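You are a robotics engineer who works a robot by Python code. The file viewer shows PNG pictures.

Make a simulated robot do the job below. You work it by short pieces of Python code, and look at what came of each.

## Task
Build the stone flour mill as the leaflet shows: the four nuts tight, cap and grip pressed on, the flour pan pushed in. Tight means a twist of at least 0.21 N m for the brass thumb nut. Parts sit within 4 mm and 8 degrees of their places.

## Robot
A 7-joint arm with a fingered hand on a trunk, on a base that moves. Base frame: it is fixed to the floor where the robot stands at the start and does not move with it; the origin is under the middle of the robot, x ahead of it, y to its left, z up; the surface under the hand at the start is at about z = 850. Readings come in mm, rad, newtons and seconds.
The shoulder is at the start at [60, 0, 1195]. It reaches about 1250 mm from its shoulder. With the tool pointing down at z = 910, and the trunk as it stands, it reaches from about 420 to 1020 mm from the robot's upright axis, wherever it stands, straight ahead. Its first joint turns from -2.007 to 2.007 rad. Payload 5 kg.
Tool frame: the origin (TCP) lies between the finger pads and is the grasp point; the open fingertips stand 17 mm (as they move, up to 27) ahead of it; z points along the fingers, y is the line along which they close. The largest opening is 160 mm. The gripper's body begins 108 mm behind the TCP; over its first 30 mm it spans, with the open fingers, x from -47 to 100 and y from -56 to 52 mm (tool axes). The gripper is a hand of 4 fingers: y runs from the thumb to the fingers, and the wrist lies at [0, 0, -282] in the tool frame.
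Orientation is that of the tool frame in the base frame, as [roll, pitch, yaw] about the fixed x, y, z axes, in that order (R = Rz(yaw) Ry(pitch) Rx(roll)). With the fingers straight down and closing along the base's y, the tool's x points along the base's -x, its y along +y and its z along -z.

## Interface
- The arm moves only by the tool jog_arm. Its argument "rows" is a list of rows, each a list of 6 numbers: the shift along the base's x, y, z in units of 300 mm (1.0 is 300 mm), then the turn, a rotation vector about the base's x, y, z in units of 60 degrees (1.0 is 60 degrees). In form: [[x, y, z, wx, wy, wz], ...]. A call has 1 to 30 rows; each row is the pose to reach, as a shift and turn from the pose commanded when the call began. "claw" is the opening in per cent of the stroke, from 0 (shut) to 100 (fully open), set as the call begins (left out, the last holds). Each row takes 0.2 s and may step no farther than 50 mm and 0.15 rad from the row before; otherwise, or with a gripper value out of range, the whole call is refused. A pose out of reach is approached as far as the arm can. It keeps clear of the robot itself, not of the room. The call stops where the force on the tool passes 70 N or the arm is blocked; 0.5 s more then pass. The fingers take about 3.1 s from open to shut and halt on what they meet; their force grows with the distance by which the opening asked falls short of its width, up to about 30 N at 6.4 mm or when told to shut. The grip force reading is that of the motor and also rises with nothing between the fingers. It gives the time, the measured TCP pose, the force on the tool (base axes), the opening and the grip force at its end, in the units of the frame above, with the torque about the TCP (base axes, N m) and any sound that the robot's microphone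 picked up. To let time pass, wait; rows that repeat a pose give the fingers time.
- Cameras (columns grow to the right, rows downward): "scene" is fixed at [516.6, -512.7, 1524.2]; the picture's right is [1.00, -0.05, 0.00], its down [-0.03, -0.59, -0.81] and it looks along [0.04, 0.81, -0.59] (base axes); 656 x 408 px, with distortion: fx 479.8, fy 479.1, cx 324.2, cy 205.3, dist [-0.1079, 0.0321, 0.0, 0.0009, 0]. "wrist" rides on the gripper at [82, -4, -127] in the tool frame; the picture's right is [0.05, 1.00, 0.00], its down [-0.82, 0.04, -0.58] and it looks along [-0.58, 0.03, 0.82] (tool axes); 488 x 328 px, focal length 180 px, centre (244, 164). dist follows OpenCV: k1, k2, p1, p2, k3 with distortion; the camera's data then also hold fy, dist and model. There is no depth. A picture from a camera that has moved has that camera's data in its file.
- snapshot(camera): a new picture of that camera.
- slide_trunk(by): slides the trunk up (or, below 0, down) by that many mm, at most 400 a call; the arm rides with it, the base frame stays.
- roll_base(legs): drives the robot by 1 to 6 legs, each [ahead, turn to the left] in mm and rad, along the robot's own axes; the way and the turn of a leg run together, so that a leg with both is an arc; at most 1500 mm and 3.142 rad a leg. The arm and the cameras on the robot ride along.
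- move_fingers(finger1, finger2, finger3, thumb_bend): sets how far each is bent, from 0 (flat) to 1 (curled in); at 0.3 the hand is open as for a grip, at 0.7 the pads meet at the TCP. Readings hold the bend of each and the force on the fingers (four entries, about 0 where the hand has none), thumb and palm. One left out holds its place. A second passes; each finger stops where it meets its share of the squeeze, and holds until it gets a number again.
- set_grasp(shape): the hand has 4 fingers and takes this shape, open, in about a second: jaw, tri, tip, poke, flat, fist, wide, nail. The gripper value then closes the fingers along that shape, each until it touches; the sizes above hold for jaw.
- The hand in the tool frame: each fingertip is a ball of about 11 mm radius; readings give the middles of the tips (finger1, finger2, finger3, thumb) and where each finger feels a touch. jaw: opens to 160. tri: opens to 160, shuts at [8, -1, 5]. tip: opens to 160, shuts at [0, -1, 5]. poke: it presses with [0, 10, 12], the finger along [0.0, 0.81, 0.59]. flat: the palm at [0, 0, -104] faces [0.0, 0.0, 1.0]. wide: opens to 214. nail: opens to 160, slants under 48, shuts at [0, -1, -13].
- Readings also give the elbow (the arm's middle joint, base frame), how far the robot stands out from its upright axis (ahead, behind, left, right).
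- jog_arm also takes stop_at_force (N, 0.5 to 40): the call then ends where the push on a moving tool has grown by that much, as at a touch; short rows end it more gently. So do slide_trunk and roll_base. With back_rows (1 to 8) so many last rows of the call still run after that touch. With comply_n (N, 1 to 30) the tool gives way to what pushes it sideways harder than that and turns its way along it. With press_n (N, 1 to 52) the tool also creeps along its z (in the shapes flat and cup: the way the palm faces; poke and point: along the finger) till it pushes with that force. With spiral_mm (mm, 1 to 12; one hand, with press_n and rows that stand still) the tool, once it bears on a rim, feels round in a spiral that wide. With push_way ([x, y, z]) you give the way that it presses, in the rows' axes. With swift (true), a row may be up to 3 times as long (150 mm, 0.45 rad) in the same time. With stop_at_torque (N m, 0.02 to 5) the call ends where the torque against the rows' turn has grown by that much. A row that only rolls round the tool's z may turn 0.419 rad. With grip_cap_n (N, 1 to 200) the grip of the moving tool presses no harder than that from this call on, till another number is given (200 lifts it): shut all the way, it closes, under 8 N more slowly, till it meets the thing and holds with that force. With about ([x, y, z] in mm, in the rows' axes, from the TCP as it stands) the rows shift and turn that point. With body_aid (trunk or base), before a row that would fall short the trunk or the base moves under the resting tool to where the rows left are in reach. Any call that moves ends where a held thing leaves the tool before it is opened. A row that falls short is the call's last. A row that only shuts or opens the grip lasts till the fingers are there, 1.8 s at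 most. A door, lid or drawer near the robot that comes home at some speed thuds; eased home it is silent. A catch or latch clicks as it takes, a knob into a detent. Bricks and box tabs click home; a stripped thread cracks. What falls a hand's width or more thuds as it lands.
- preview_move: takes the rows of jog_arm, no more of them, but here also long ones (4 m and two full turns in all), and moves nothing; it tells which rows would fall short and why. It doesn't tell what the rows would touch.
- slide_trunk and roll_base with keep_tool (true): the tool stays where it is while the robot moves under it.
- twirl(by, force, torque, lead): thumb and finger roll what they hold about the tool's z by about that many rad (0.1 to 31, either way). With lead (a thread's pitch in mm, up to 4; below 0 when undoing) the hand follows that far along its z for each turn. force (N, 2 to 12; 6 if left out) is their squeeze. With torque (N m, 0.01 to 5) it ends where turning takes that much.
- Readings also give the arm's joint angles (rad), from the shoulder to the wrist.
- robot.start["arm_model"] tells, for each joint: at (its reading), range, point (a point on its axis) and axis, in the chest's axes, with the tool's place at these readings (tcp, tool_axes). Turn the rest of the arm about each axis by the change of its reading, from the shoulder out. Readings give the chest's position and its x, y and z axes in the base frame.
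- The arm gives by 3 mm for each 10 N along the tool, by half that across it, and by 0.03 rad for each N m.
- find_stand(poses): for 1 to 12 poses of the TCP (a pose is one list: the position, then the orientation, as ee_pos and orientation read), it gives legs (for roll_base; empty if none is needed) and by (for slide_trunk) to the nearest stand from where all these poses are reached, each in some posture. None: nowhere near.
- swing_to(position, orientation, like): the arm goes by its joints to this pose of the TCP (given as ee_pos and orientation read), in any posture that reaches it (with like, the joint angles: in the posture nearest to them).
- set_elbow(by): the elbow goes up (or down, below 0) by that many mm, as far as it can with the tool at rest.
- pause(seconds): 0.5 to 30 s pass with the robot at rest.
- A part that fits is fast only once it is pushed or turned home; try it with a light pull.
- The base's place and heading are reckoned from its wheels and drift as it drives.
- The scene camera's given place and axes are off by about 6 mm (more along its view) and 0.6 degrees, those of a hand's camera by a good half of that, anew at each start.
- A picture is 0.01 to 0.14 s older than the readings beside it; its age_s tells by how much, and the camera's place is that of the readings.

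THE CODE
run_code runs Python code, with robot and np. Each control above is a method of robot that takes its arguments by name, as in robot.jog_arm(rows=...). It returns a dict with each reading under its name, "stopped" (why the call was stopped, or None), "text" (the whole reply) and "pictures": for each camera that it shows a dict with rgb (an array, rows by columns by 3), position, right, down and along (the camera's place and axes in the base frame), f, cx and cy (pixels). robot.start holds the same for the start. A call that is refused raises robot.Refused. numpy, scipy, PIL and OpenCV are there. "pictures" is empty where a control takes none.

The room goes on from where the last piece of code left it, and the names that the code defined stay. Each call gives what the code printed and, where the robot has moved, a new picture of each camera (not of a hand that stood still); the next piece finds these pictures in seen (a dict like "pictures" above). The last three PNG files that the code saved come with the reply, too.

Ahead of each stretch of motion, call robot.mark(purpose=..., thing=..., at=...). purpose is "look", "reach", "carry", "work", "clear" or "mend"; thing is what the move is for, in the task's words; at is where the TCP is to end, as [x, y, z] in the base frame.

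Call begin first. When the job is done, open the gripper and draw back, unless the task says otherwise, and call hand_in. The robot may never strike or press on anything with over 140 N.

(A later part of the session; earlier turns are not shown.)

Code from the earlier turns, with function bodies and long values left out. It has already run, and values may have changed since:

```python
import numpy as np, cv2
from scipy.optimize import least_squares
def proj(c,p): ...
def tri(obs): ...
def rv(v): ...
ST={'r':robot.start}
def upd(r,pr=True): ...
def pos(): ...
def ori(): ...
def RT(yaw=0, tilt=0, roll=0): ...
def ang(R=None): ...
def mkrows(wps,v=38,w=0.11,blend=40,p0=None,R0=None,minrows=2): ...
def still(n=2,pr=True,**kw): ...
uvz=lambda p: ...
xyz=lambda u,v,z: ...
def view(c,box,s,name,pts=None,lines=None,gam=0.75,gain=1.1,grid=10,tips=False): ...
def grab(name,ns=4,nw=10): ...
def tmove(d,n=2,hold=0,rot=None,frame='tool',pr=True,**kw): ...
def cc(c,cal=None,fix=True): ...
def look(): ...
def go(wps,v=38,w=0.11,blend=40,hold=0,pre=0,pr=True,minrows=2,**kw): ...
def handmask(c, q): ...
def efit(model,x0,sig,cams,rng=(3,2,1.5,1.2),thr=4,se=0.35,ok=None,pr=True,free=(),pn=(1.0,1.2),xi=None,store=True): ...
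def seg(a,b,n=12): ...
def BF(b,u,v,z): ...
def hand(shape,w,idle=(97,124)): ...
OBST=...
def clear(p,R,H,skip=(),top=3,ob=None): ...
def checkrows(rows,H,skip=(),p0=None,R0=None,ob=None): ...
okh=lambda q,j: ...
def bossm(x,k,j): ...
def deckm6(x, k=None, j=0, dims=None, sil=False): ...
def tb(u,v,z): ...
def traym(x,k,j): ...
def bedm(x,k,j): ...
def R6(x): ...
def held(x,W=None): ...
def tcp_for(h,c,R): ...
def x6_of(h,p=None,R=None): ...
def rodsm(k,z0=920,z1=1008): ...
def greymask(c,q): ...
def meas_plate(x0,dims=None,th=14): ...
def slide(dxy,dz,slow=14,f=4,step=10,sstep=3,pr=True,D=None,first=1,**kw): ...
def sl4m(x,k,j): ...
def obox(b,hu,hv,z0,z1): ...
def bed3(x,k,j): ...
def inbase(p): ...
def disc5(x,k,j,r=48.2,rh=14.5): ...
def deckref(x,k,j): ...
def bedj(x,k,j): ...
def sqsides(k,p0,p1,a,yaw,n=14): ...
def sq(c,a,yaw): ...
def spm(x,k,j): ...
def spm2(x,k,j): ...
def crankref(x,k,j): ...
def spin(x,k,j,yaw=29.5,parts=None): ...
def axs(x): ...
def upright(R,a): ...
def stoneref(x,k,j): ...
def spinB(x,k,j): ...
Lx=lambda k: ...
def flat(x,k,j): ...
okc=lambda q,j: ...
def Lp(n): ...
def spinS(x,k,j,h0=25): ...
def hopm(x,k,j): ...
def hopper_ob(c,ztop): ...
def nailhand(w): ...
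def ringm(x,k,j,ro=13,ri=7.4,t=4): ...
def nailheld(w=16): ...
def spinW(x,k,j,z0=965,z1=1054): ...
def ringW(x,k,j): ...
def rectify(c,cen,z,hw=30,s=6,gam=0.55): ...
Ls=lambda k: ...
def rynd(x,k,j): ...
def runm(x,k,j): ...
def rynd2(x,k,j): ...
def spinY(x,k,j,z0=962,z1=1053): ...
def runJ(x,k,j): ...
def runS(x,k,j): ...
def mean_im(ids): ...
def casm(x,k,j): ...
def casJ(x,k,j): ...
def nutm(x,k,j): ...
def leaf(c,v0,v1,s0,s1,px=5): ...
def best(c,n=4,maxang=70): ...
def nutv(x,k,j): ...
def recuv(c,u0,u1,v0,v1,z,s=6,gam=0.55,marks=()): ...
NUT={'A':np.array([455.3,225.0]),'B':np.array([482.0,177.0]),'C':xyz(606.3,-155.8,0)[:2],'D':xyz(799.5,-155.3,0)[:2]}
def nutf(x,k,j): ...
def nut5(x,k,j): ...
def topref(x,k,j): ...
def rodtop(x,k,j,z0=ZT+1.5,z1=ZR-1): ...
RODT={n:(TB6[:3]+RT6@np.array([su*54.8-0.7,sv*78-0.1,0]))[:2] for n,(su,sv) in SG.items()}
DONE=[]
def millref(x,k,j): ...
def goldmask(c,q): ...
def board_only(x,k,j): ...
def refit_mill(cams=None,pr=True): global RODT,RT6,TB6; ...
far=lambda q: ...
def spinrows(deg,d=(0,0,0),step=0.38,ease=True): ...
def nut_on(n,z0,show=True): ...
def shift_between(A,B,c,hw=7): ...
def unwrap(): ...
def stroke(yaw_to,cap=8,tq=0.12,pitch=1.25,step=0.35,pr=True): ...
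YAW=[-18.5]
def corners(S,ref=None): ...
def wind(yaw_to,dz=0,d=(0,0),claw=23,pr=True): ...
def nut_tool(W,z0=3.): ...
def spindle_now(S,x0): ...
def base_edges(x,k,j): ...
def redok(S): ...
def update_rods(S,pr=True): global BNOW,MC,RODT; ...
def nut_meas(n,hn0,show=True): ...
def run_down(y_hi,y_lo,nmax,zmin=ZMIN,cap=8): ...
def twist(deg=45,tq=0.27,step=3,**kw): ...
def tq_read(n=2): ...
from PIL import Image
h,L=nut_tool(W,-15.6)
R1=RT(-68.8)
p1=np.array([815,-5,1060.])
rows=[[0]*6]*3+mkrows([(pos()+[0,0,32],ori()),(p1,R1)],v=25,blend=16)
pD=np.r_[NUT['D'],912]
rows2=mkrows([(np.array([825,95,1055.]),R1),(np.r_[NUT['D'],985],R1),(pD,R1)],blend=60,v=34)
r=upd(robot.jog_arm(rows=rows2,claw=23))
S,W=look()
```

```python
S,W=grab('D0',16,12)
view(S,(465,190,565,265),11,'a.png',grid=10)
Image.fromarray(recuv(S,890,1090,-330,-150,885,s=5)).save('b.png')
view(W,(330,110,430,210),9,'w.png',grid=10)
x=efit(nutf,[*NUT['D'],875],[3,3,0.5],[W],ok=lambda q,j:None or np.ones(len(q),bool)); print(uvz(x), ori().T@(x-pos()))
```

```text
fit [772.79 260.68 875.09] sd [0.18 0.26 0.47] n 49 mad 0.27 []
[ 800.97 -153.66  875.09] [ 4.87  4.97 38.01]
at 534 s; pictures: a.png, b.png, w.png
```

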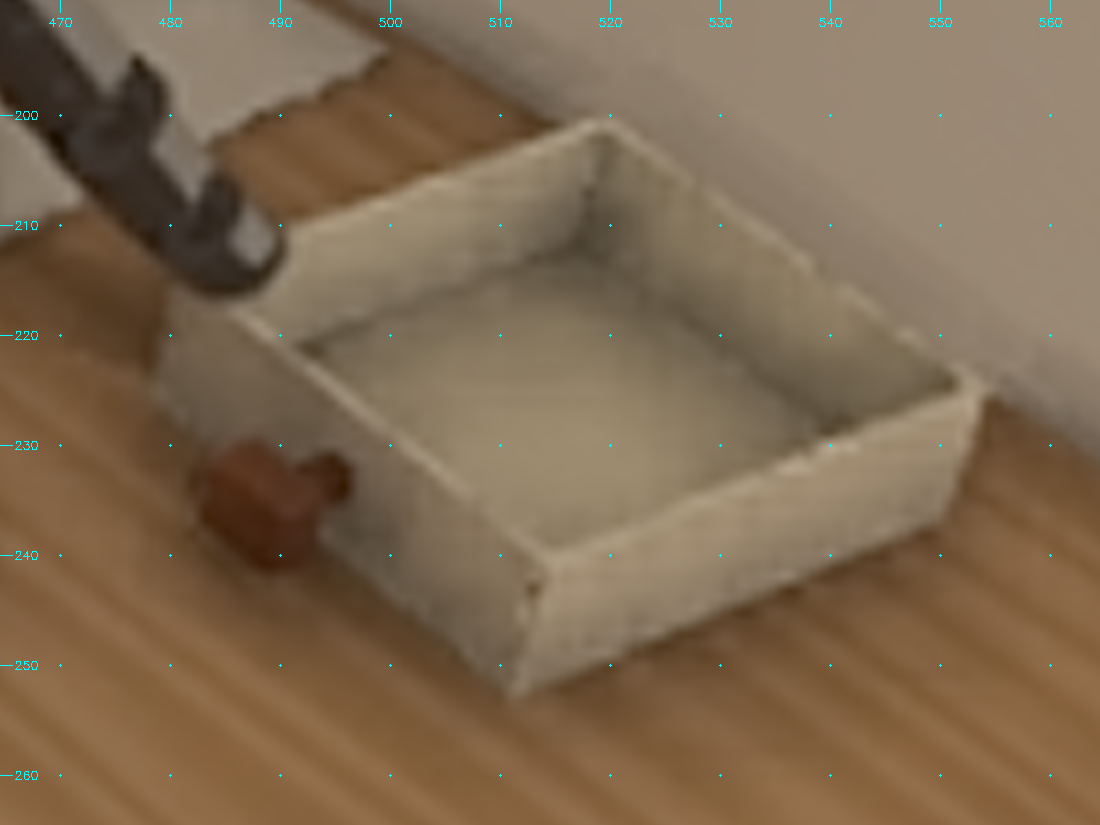

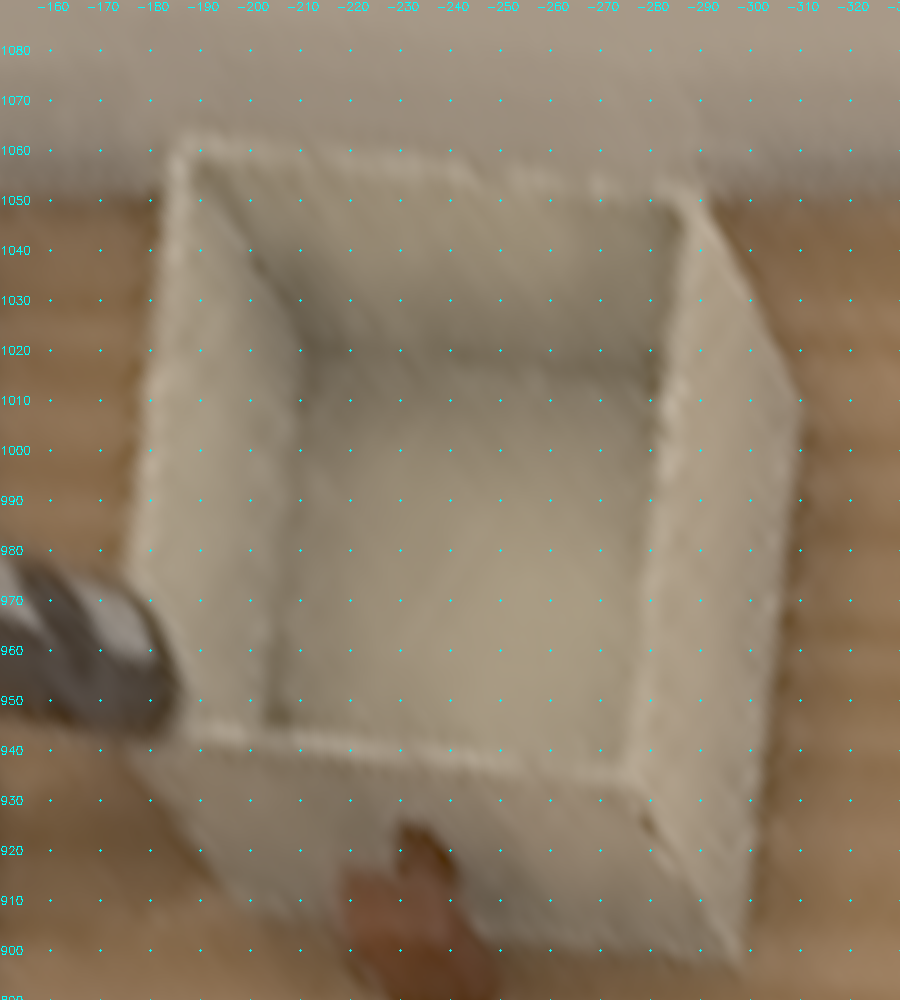

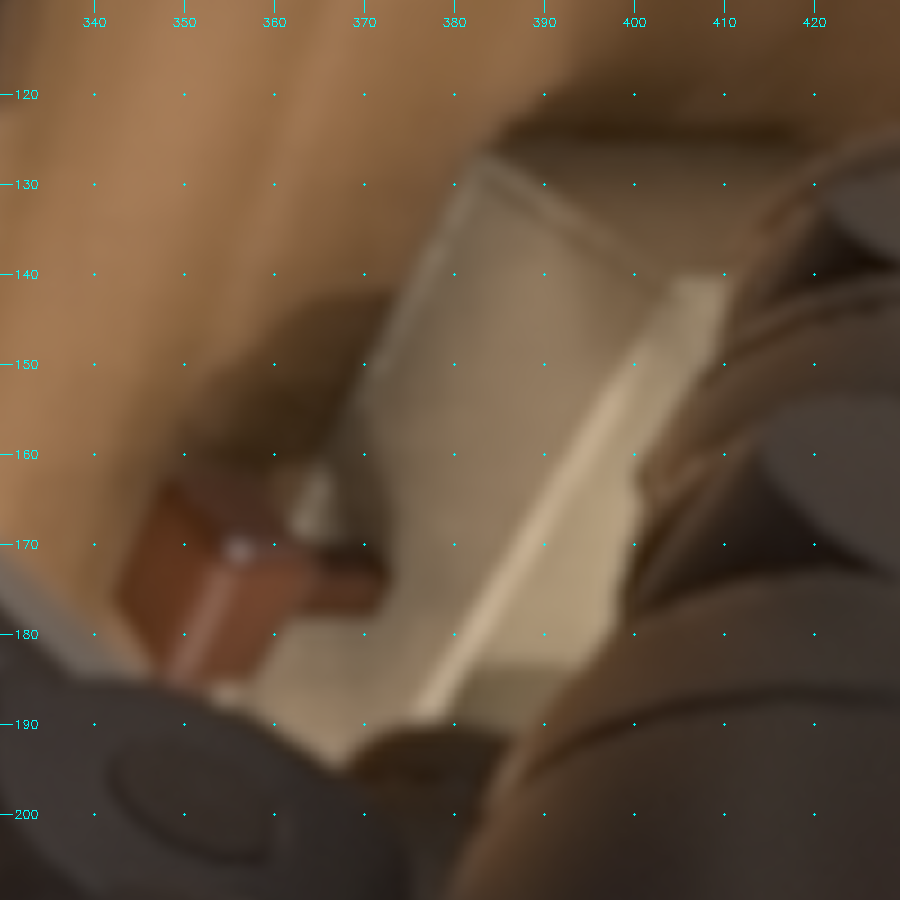

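```python
kS,kW=cc(S),cc(W)
obs=[(kS,(1,1,1),(519.3,200.2)),(kS,(1,-1,1),(554.5,224.3)),(kS,(-1,-1,1),(514.5,241.2)),(kS,(-1,-1,0),(511,253)),(kS,(1,-1,0),(550,237)),(kS,(-1,1,0),(478,225.5)),(kW,(-1,1,0),(382.5,126)),(kW,(-1,1,1),(404.5,140.8))]
def f(x): return np.r_[np.concatenate([proj(k,BF(x,s[0]*x[3],s[1]*x[4],x[5]+s[2]*x[6]))-np.array(q) for k,s,q in obs]),(x[5]-852.5)/2]
s=least_squares(f,[*xyz(995,-230,0)[:2],24,58,52,852,35]); print(s.x,uvz(np.r_[s.x[:2],0]),s.fun.round(1))
PAN=s.x.copy()
def panbox(x): return [np.array([BF(x,i*x[3],j*x[4],x[5]+h*x[6]) for i,j in((1,1),(1,-1),(-1,-1),(-1,1),(1,1))]) for h in (0,1)]
kn=tri([(kS,(487.5,229.8)),(kW,(363.5,171))]); print(kn,uvz(kn[0]))
for nm,o in (('near-left top',((482.7,232.5),(356,170.3))),('stem',((494.5,232.5),(372,174)))):
    p,e=tri([(kS,o[0]),(kW,o[1])]); d=p-np.r_[PAN[:2],0]; t=np.radians(PAN[2]); print(nm,uvz(p),e,[d[0]*np.cos(t)+d[1]*np.sin(t),-d[0]*np.sin(t)+d[1]*np.cos(t)])
view(S,(465,190,565,265),11,'a.png',grid=0,lines=panbox(PAN))
view(W,(330,110,430,210),9,'w.png',grid=0,lines=[seg(l[i],l[i+1]) for l in panbox(PAN) for i in range(4)])
```

```text
[982.1  289.72  22.93  58.8   52.84 852.6   33.13] [ 997.44 -231.45    0.  ] [ 0.2 -0.2 -0.3  0.7  0.2 -0.3  0.1 -0.2  0.2 -0.3  0.3 -0.2 -0.5 -0.1  0.1 -0.1  0. ]
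(array([909.41, 269.99, 876.28]), [[0.2, -0.1], [-0.4, -0.2]]) [ 924.45 -212.83  876.28]
near-left top [ 914.55 -211.04  874.15] [[1.0, -0.9], [-2.8, -1.3]] [np.float64(-84.6809001528179), np.float64(10.78662372366868)]
stem [ 938.79 -222.73  870.08] [[0.5, -0.5], [-1.5, -0.7]] [np.float64(-59.269324479847356), np.float64(1.9474740538233597)]
at 534 s; pictures: a.png, w.png
```

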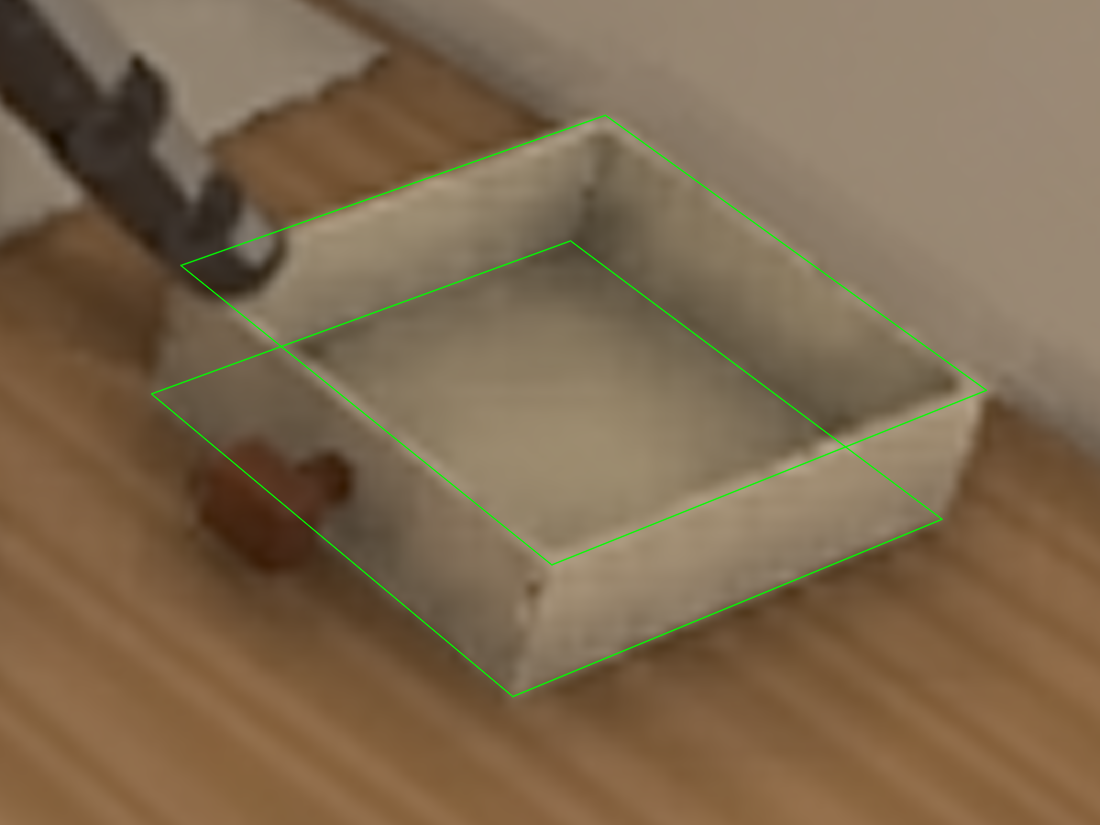

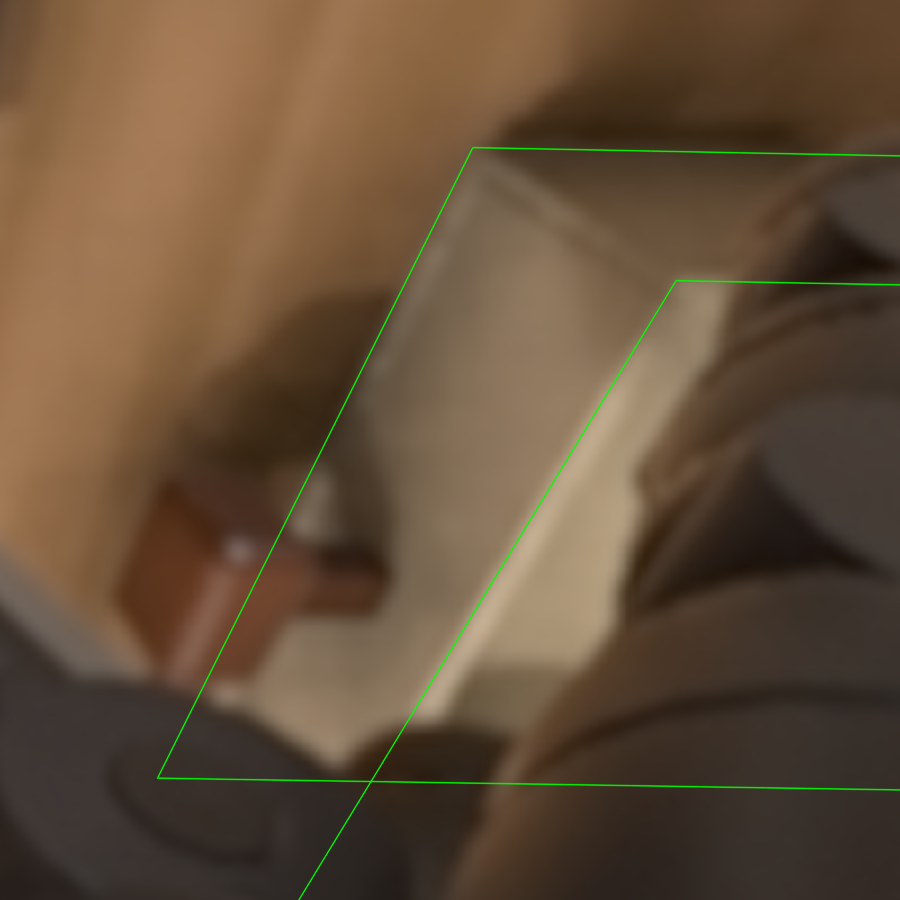

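```python
OBST['pan']=obox(PAN,59,53,852,886); kb=BF(PAN,-77,0,0); OBST['knob']=obox([kb[0],kb[1],PAN[2]],7,11,860,878)
xD=x.copy()
d=ori()@np.array([4.87,4.67,0]); d[2]=896-pos()[2]
r=go([(pos()+d*[0.8,0.8,0.4],None),(pos()+d*[0.9,0.9,1],None)],v=8,blend=4)
S,W=look()
x=efit(nutf,xD,[3,3,0.3],[W],ok=lambda q,j:handmask(W,q)); print(uvz(x), ori().T@(x-pos()))
Image.fromarray(recuv(W,755,860,-195,-110,874,s=8)).save('a.png')
print(r['fingertips'])
```

```text
t=535.8 pos [771.9 262.1 894.7] ypr [-69.08, -0.06, -0.03] F [0.2, -0.1, 0.6] T [0.02, 0.02, 0.03] w 38.2 gf 0.0 ff [0.1, 0.1, 0.1, 0.0, 0.1, 0.0] | stop: None
fit [771.73 260.37 875.02] sd [0.16 0.22 0.29] n 47 mad 0.24 []
[ 799.89 -153.4   875.02] [-1.53 -0.76 19.68]
[[30.3, 125.2, -15.0], [-0.3, 29.3, 6.7], [-29.4, 125.5, -15.6], [-0.4, -32.7, 3.5]]
at 536 s; pictures: scene, wrist, a.png
```

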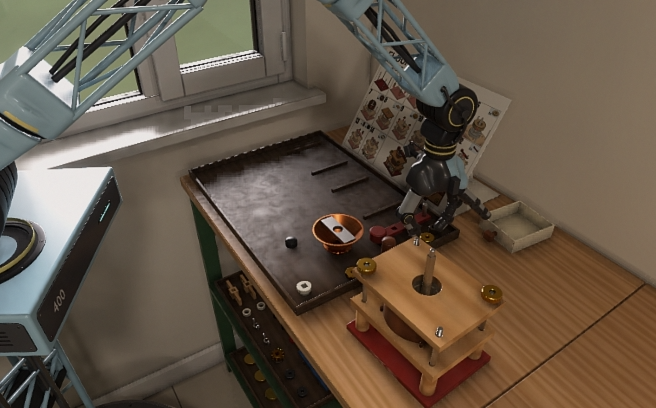

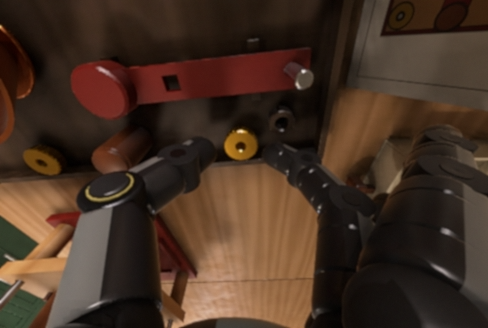

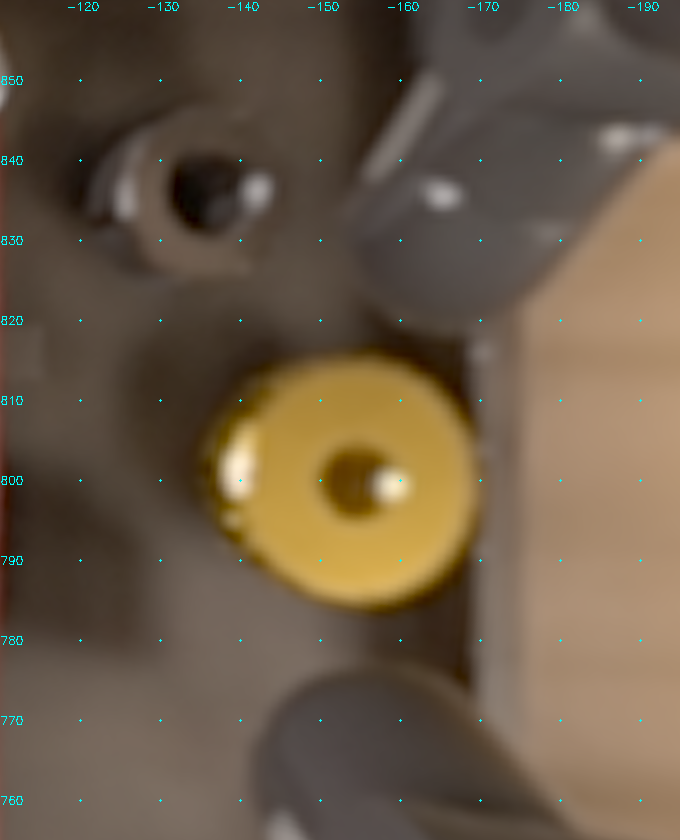

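```python
d=ori()@np.array([-0.7,0,0])
r=slide(d[:2],pos()[2]-875.5,slow=20,f=2,sstep=4,first=2)
S,W=look()
x=efit(nutf,x,[3,3,0.3],[W],ok=lambda q,j:handmask(W,q)); print(uvz(x), ori().T@(x-pos()))
view(W,(170,90,320,210),6,'w.png',grid=0,lines=nutf(x,cc(W),0))
```

```text
t=537.8 pos [773.2 260.8 877. ] ypr [-69.08, -0.06, -0.03] F [-1.6, 0.5, -0.5] T [-0.01, 0.02, -0.02] w 38.2 gf 0.0 ff [0.0, 0.0, 0.0, 0.0, 0.3, 0.0] | stop: stopped in row 6: the force on the tool changed by as much as was asked; the commanded pose now lies on the row's line, as far along as the tool got
    {'touch': [None, None, None, [2.3, -35.0, 18.6]]}
fit [772.43 260.29 875.01] sd [0.16 0.23 0.29] n 45 mad 0.21 []
[ 800.46 -153.82  875.01] [-0.2  -0.9   1.99]
at 538 s; pictures: scene, wrist, w.png
```

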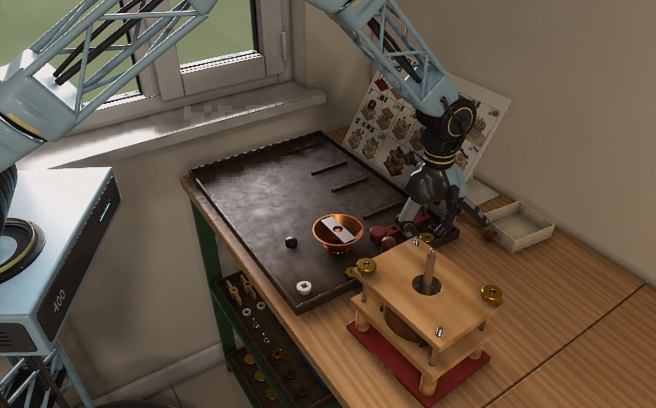

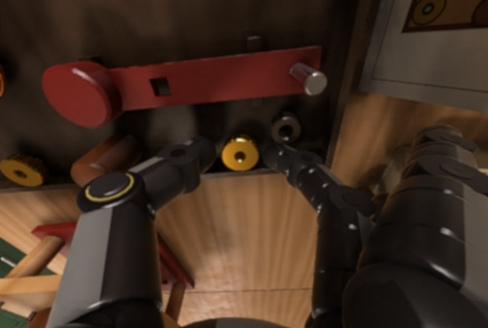

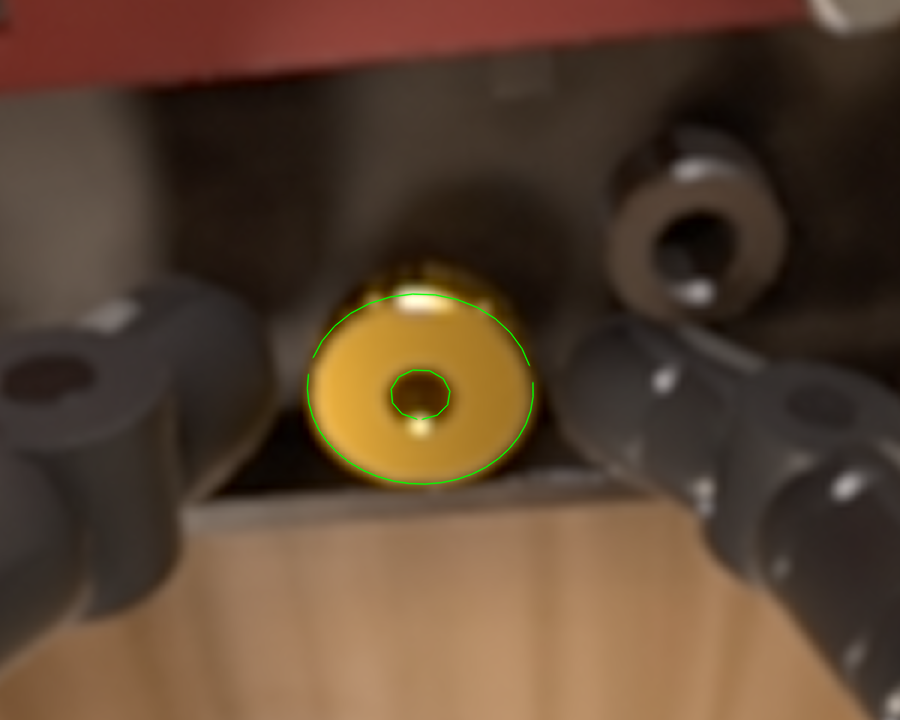

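```python
r=still(6,claw=0,grip_cap_n=10)
print(r['fingertips'])
ok=min(r['finger forces'][1],r['finger forces'][4])>3
if not ok: r=still(3); ok=min(r['finger forces'][1],r['finger forces'][4])>3
if ok:
    robot.mark(purpose='carry',thing='brass thumb nut',at=list(np.r_[RODT['FL'],1022]))
    r=go([(pos()+[0,0,45],None)],v=14)
    print(r['fingertips'])
S,W=look()
h,L=nut_tool(W,3.); print(h)
view(W,(170,90,320,210),6,'w.png',grid=0,lines=L)
```

```text
t=539.5 pos [773.2 260.8 877. ] ypr [-69.08, -0.06, -0.03] F [-0.3, -0.31, 0.7] T [0.0, 0.01, 0.01] w 25.3 gf 9.6 ff [0.0, 9.0, 0.0, 0.0, 10.3, 0.0] | stop: None
    {'touch': [None, [-0.4, 14.5, 6.1], None, [0.7, -17.2, 6.1]]}
[[30.5, 107.5, -2.7], [0.7, 21.5, 6.1], [-29.7, 108.4, -2.9], [-0.2, -25.3, 4.5]]
t=541.1 pos [774.4 261.4 921.8] ypr [-69.08, -0.06, 0.03] F [0.2, 0.2, -0.4] T [0.01, 0.01, 0.03] w 25.2 gf 10.0 ff [0.0, 9.0, 0.0, 0.0, 9.0, 0.1] | stop: None
    {'touch': [None, [-0.6, 14.3, 5.7], None, [-0.5, -15.3, 3.7]]}
[[29.8, 97.7, 4.0], [0.7, 21.5, 6.1], [-29.9, 98.6, 4.6], [-0.2, -25.3, 4.5]]
[-1.29 -1.28  4.13]
at 541 s; pictures: scene, wrist, w.png
```

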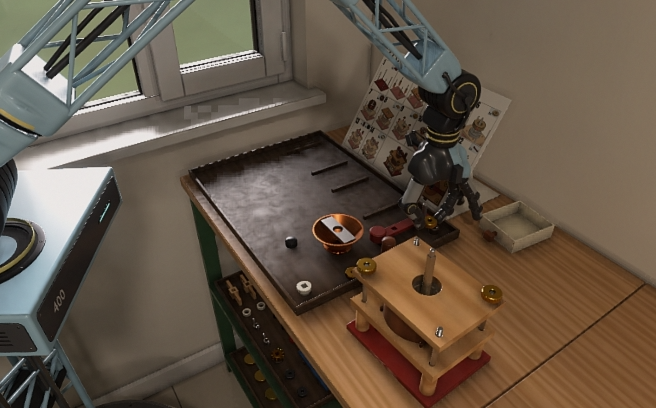

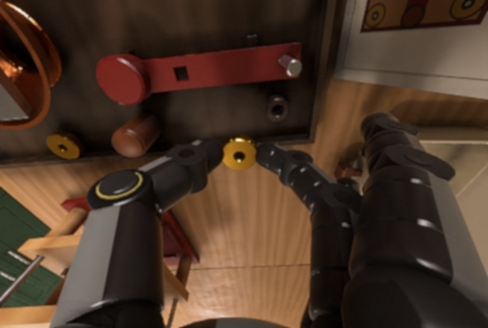

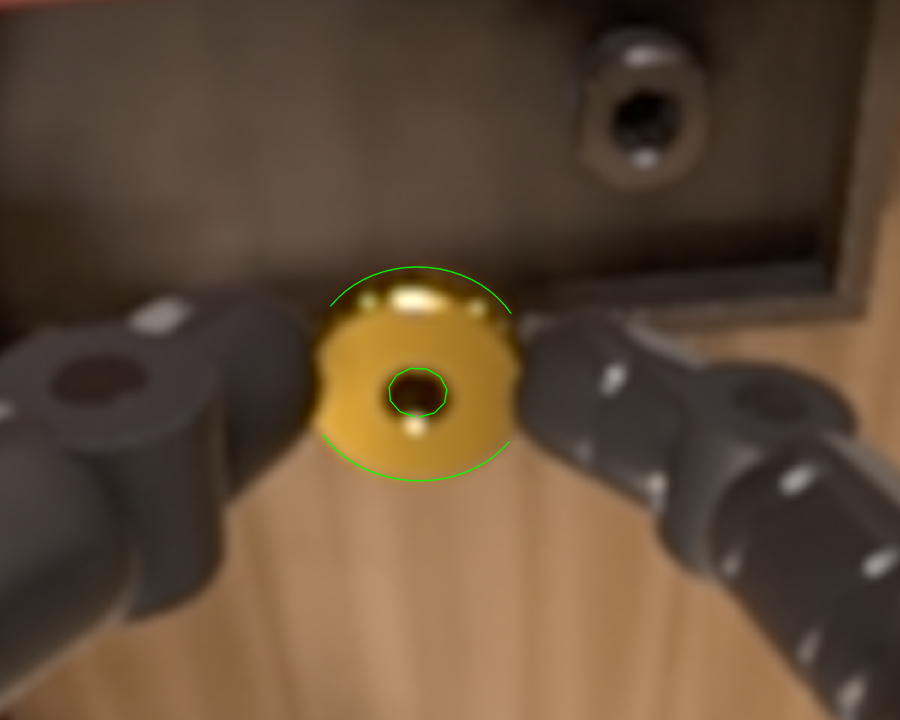

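```python
OBST.pop('nutD',None)
DONE[:]=['NL','FR']
Hn=np.vstack([hand('tip',26,idle=(98,)),[[0,-1.3,10,15.5]]])
R1=RT(55); hn=np.array([-0.3,-1.3,18.5])
tgt=np.r_[RODT['FL'],1017.5]-R1@hn
wps=[(np.array([760,235,1020.]),RT(-35)),(tgt+[8,35,22],RT(42)),(tgt,R1)]
rows=mkrows(wps,v=30,w=0.14,blend=45)
print(len(rows),checkrows(rows,Hn,skip=('rFL',)))
r=upd(robot.jog_arm(rows=rows)); YAW[0]=55; unwrap()
S,W=look(); y5,d,hn2=nut_meas('FL',hn)
```

```text
18 [(12.7, 17, 'board', [0, -1, 10]), (14.0, 0, 'leaf', [30, 98, 4]), (15.9, 16, 'board', [0, -1, 10])]
t=545.2 pos [ 699.    96.9 1036.7] ypr [54.92, 0.23, -0.09] F [-0.6, -0.2, -1.0] T [0.02, 0.02, -0.01] w 25.2 gf 9.5 ff [0.0, 9.0, 0.1, 0.0, 9.0, 0.0] | stop: None
    {'touch': [None, [0.2, 13.7, 5.7], None, [-0.3, -15.1, 5.4]]}
fit [0.] sd [1.] n 43 mad 0.23 [[0.34, 0.42, 0.71]]
fit [ 701.36   97.81 1033.06    3.69    2.72    7.56] sd [0.23 0.27 0.46 2.52 2.26 0.26] n 49 mad 0.24 []
bottom [ 701.04   97.58 1018.86] to go [-0.26 -2.91] in tool [-1.27 -1.22 18.55]
at 545 s; pictures: scene, wrist, w.png
```

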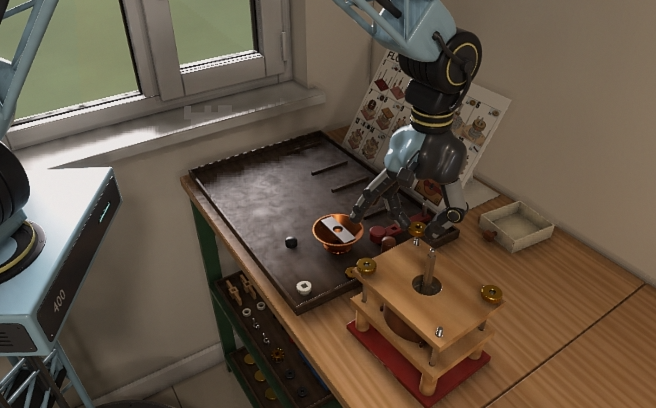

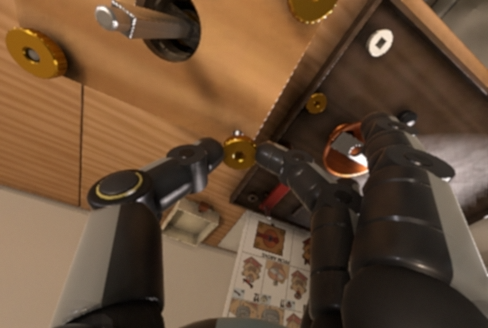

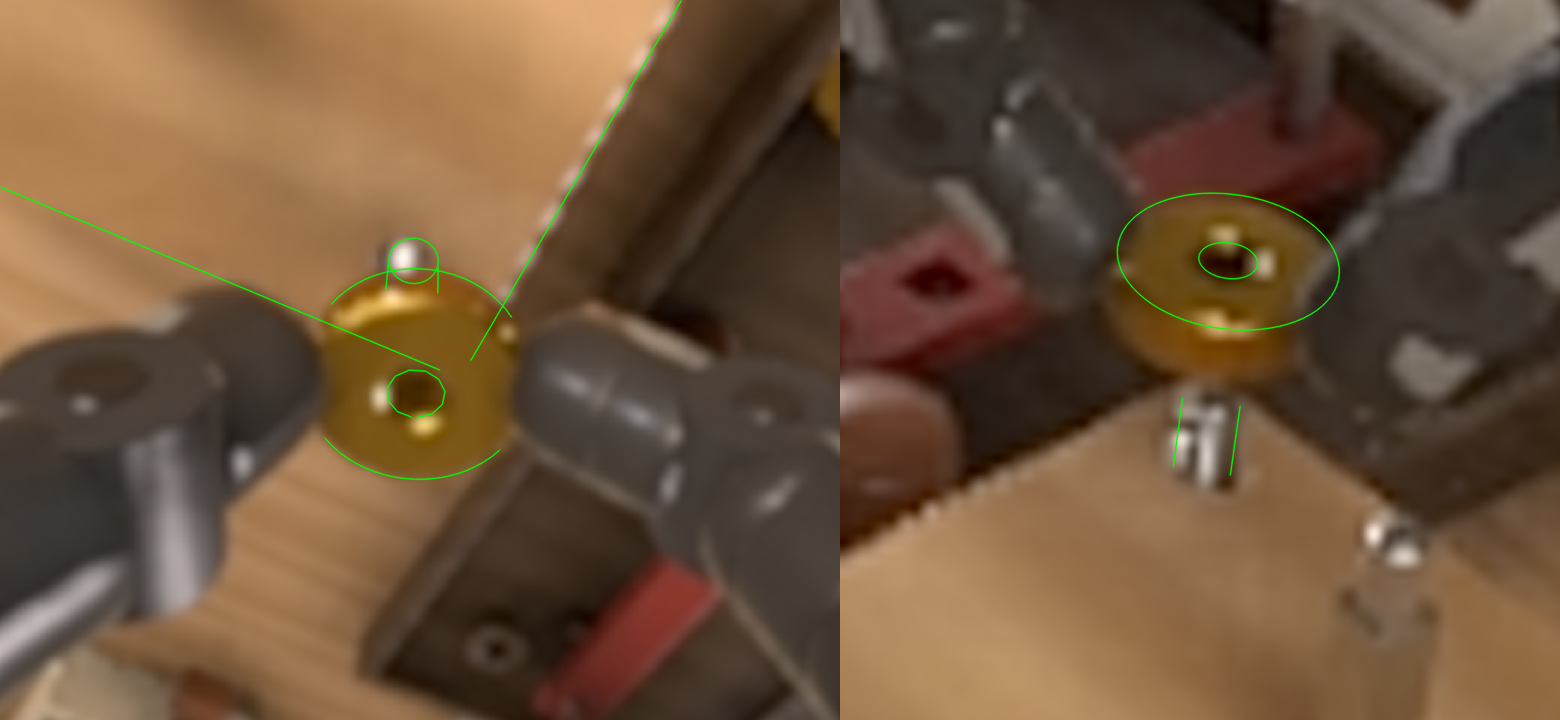

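```python
print(pos(),ang(),ST['r']['clock'])
hn=np.array([-0.9,-1.25,18.5])
r=tmove([0.1,-2.6,-4.0],n=3,frame='base')
S,W=look(); y5,d,hn2=nut_meas('FL',hn)
```

```text
[ 699.    96.9 1036.7] [54.92  0.23 -0.09] 545.2
t=546.1 pos [ 698.9   93.6 1032.4] ypr [54.87, 0.11, -0.32] F [0.3, -0.1, -0.6] T [-0.01, -0.02, -0.01] w 25.2 gf 10.2 ff [0.0, 9.0, 0.0, 0.1, 9.0, 0.0] | stop: None
    {'touch': [None, [-0.1, 14.6, 6.2], None, [0.4, -15.3, 5.6]]}
fit [0.] sd [1.] n 40 mad 0.22 [[-0.12, 1.3, 0.8]]
fit [ 700.12   95.23 1028.68    1.72    4.19    7.54] sd [0.23 0.27 0.46 2.63 2.03 0.26] n 49 mad 0.13 []
bottom [ 699.97   94.88 1014.48] to go [ 0.81 -0.21] in tool [-0.71 -0.88 18.73]
at 546 s; pictures: scene, wrist, w.png
```

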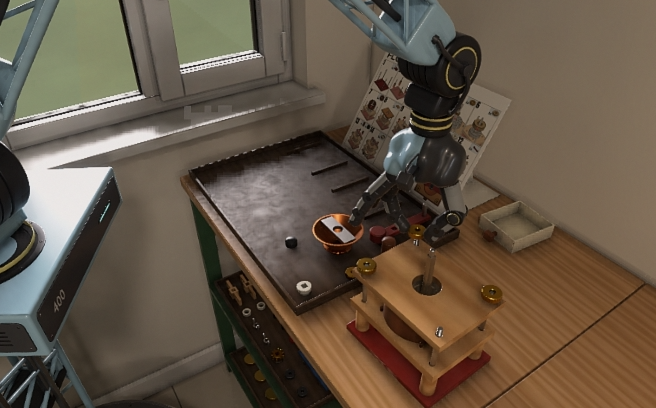

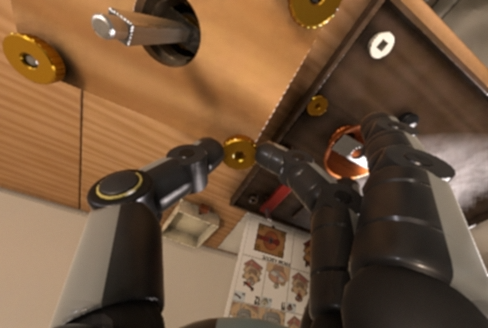

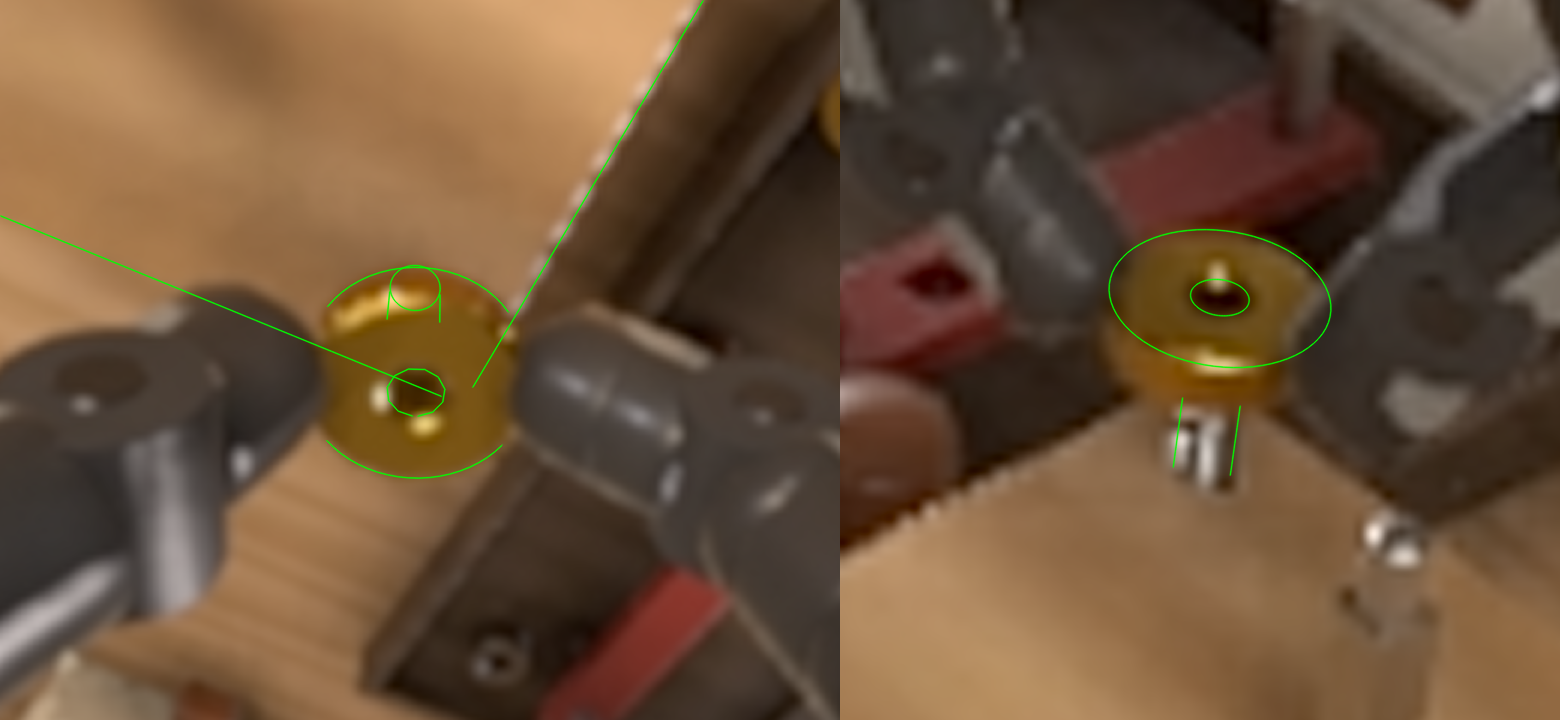

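```python
r=slide([0.4,-0.2],13,slow=14,f=2,sstep=2,first=1)
S,W=look(); h,L=nut_tool(W,4.); print(h)
y5,d,hn2=nut_meas('FL',hn)
```

```text
t=547.9 pos [ 699.8   92.2 1023.7] ypr [54.87, 0.11, -0.32] F [2.6, 0.7, -1.0] T [-0.04, -0.05, -0.03] w 22.1 gf 10.1 ff [0.0, 7.7, 0.0, 0.0, 9.1, 0.0] | stop: stopped in row 6: the force on the tool changed by as much as was asked; the commanded pose now lies on the row's line, as far along as the tool got
    {'touch': [None, [0.4, 13.6, 5.7], None, [0.6, -15.0, 6.0]]}
[-1.08 -0.38  4.19]
fit [0.] sd [1.] n 39 mad 0.14 [[-0.03, 1.18, 0.51]]
fit [ 700.63   94.17 1019.78   -3.24   -0.      7.48] sd [0.24 0.31 0.46 2.69 2.2  0.27] n 40 mad 0.16 []
bottom [ 700.91   94.17 1005.58] to go [-0.13  0.5 ] in tool [-1.34 -0.37 18.62]
at 548 s; pictures: scene, wrist, w.png
```

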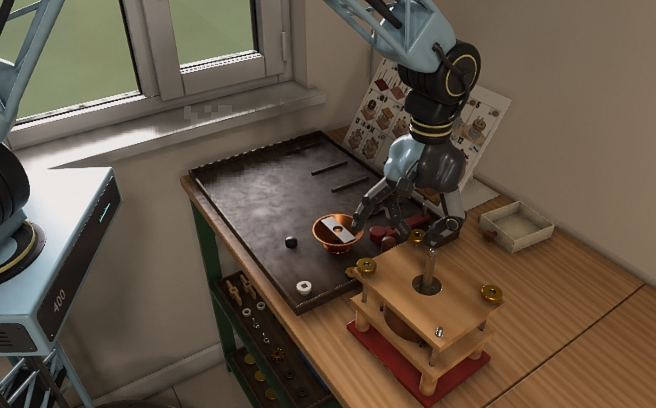

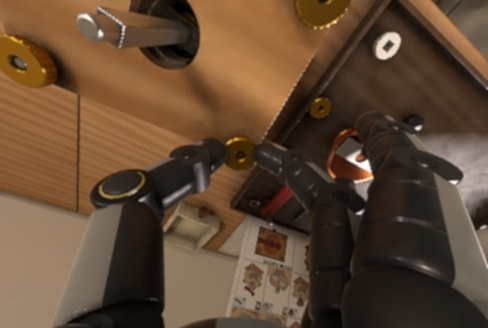

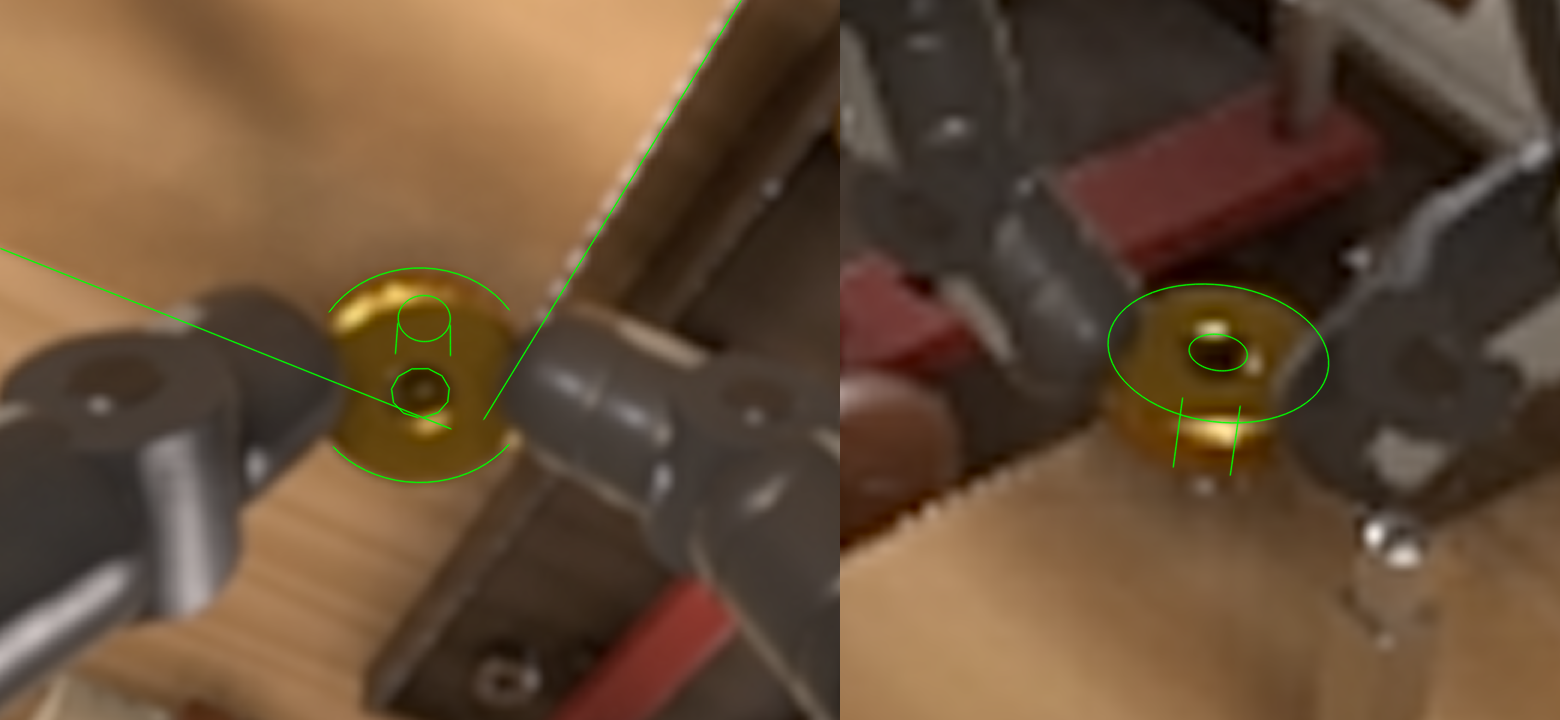

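```python
r=slide([0.5,0.3],4.5,slow=6,f=3,sstep=1.5,first=1)
S,W=look(); h,L=nut_tool(W,4.); print(h)
if r['stopped']:
    robot.mark(purpose='work',thing='brass thumb nut',at=list(np.r_[RODT['FL'],1017.8]))
    print([ (y,clear(np.r_[RODT['FL'],1017.8],RT(y),hand('tip',38,idle=(98,124)),skip=('rFL','board','casing'),top=1)) for y in (100,90,80,20,0,-20,-130,-140,-150)])
    r=upd(robot.jog_arm(rows=spinrows(-190,(0,0,-1.6),step=0.35),stop_at_torque=0.12,comply_n=2)); YAW[0]=-135 if not r['stopped'] else -40; unwrap()
    S,W=look(); h,L=nut_tool(W,4.); print(h,YAW)
view(W,(170,90,320,210),6,'w.png',grid=0,lines=L)
```

```text
t=549.1 pos [ 699.7   92.7 1022.4] ypr [54.87, 0.11, -0.32] F [2.5, 2.5, 0.0] T [0.0, -0.03, 0.0] w 21.9 gf 10.3 ff [0.0, 8.1, 0.0, 0.0, 9.2, 0.0] | stop: stopped in row 3: the force on the tool changed by as much as was asked; the commanded pose now lies on the row's line, as far along as the tool got
    {'touch': [None, [-0.4, 13.5, 6.8], None, [0.0, -16.0, 6.0]]}
[-2.08 -0.64  6.2 ]
[(100, [(-8.8, 'nNL', [30, 98, 4])]), (90, [(3.5, 'nNL', [30, 98, 4])]), (80, [(21.2, 'nNL', [30, 98, 4])]), (20, [(25.3, 'spindle', [0, -65, -56])]), (0, [(12.0, 'spindle', [0, -65, -56])]), (-20, [(17.2, 'spindle', [0, -65, -56])]), (-130, [(13.7, 'nFR', [-30, 124, -14])]), (-140, [(15.7, 'nFR', [-30, 124, -14])]), (-150, [(6.3, 'spindle', [-30, 82, -40])])]
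t=552.9 pos [ 700.    95.5 1022.1] ypr [-135.02, 0.17, 0.55] F [6.0, 2.8, 0.4] T [0.08, -0.01, 0.07] w 22.7 gf 10.2 ff [0.0, 9.5, 0.0, 0.1, 7.5, 0.1] | stop: None
    {'touch': [None, [-0.1, 14.8, 6.5], None, [0.3, -14.0, 4.3]]}
[-0.49 -0.09  5.79] [np.float64(-135.02281308223036)]
at 553 s; pictures: scene, wrist, w.png
```

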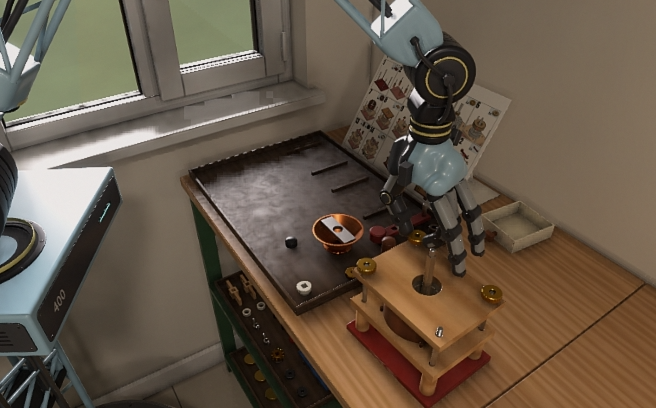

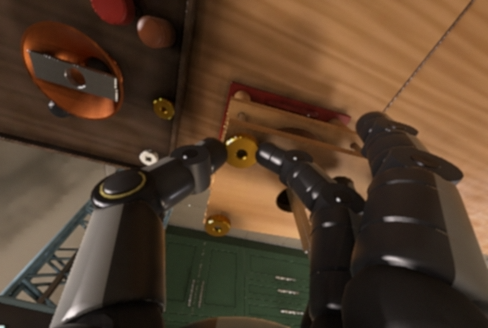

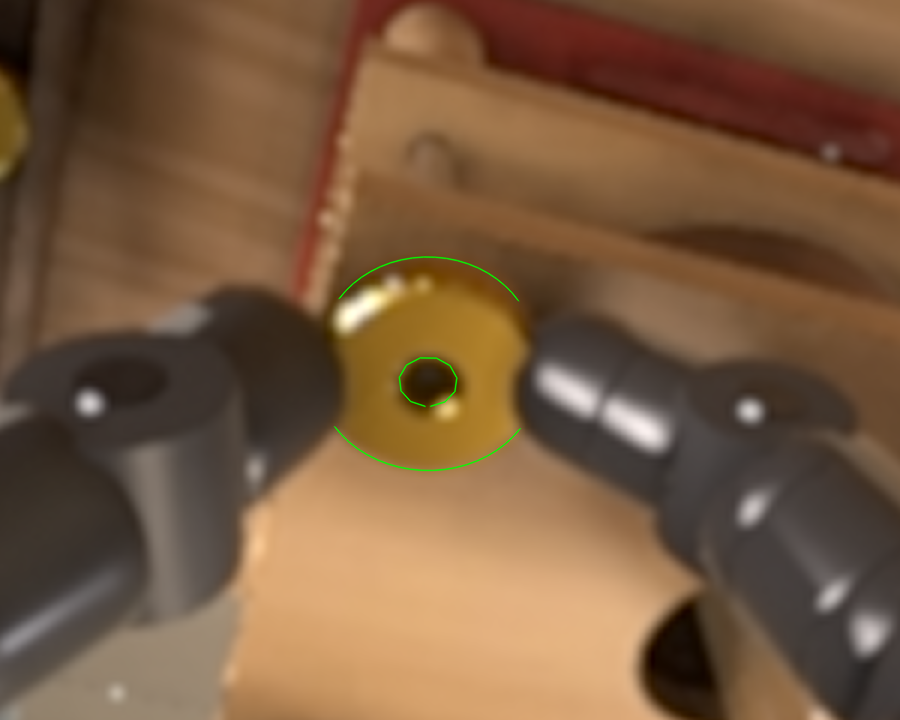

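```python
wind(85,dz=-2.6,d=(0.9,0.2),pr=True)
S,W=look(); h,L=nut_tool(W,3.5); print(h,pos()[2]-h[2])
if abs(h[0])<2.2 and abs(h[1]+1.3)<2.5:
    r=stroke(-140); 
    done=run_down(85,-140,3)
    print(done)
S,W=look(); h,L=nut_tool(W,4.); print(h,pos()[2]-h[2],YAW)
view(W,(170,90,320,210),6,'w.png',grid=0,lines=L)
```

```text
t=556.6 pos [ 700.8   94.2 1020.3] ypr [85.4, 0.06, -0.26] F [-0.2, 0.2, 0.4] T [0.0, 0.0, -0.01] w 37.5 gf 0.2 ff [0.0, 0.0, 0.1, 0.0, 0.1, 0.0] | stop: None
[-0.8  -1.56  1.2 ] 1019.0971827902239
t=562.4 pos [ 701.9   94.4 1018.9] ypr [-140.29, 0.17, 0.61] F [2.7, -1.1, -0.3] T [0.01, -0.04, 0.01] w 25.6 gf 8.3 ff [0.1, 8.2, 0.0, 0.0, 5.4, 0.0] | stop: None
    {'touch': [None, [0.0, 15.5, 5.5], None, [-0.5, -13.6, 3.3]]}
0 nut in tool [-2.6 -0.4  4.3] z 1018.6 1016.5 yaw -141 F [2.0, -0.2, 0.3] T [0.0, -0.03, 0.03] [0.1, 6.7, 0.0, 0.0, 4.9, 0.0] None
1 nut in tool [-4.   0.1  6. ] z 1016.8 1018.5 yaw -140 F [-0.9, -1.9, -0.7] T [0.01, -0.03, 0.03] [0.0, 6.9, 0.1, 0.0, 6.1, 0.1] None
2 nut in tool [-0.6  0.3  1.7] z 1018.0 1016.6 yaw -140 F [2.5, 0.5, -0.3] T [0.02, 0.01, 0.04] [0.0, 7.5, 0.1, 0.0, 6.8, 0.0] None
False
[-1.05 -0.33  3.75] 1012.8495549930175 [np.float64(-140.40861635646013)]
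at 590 s; pictures: scene, wrist, w.png
```

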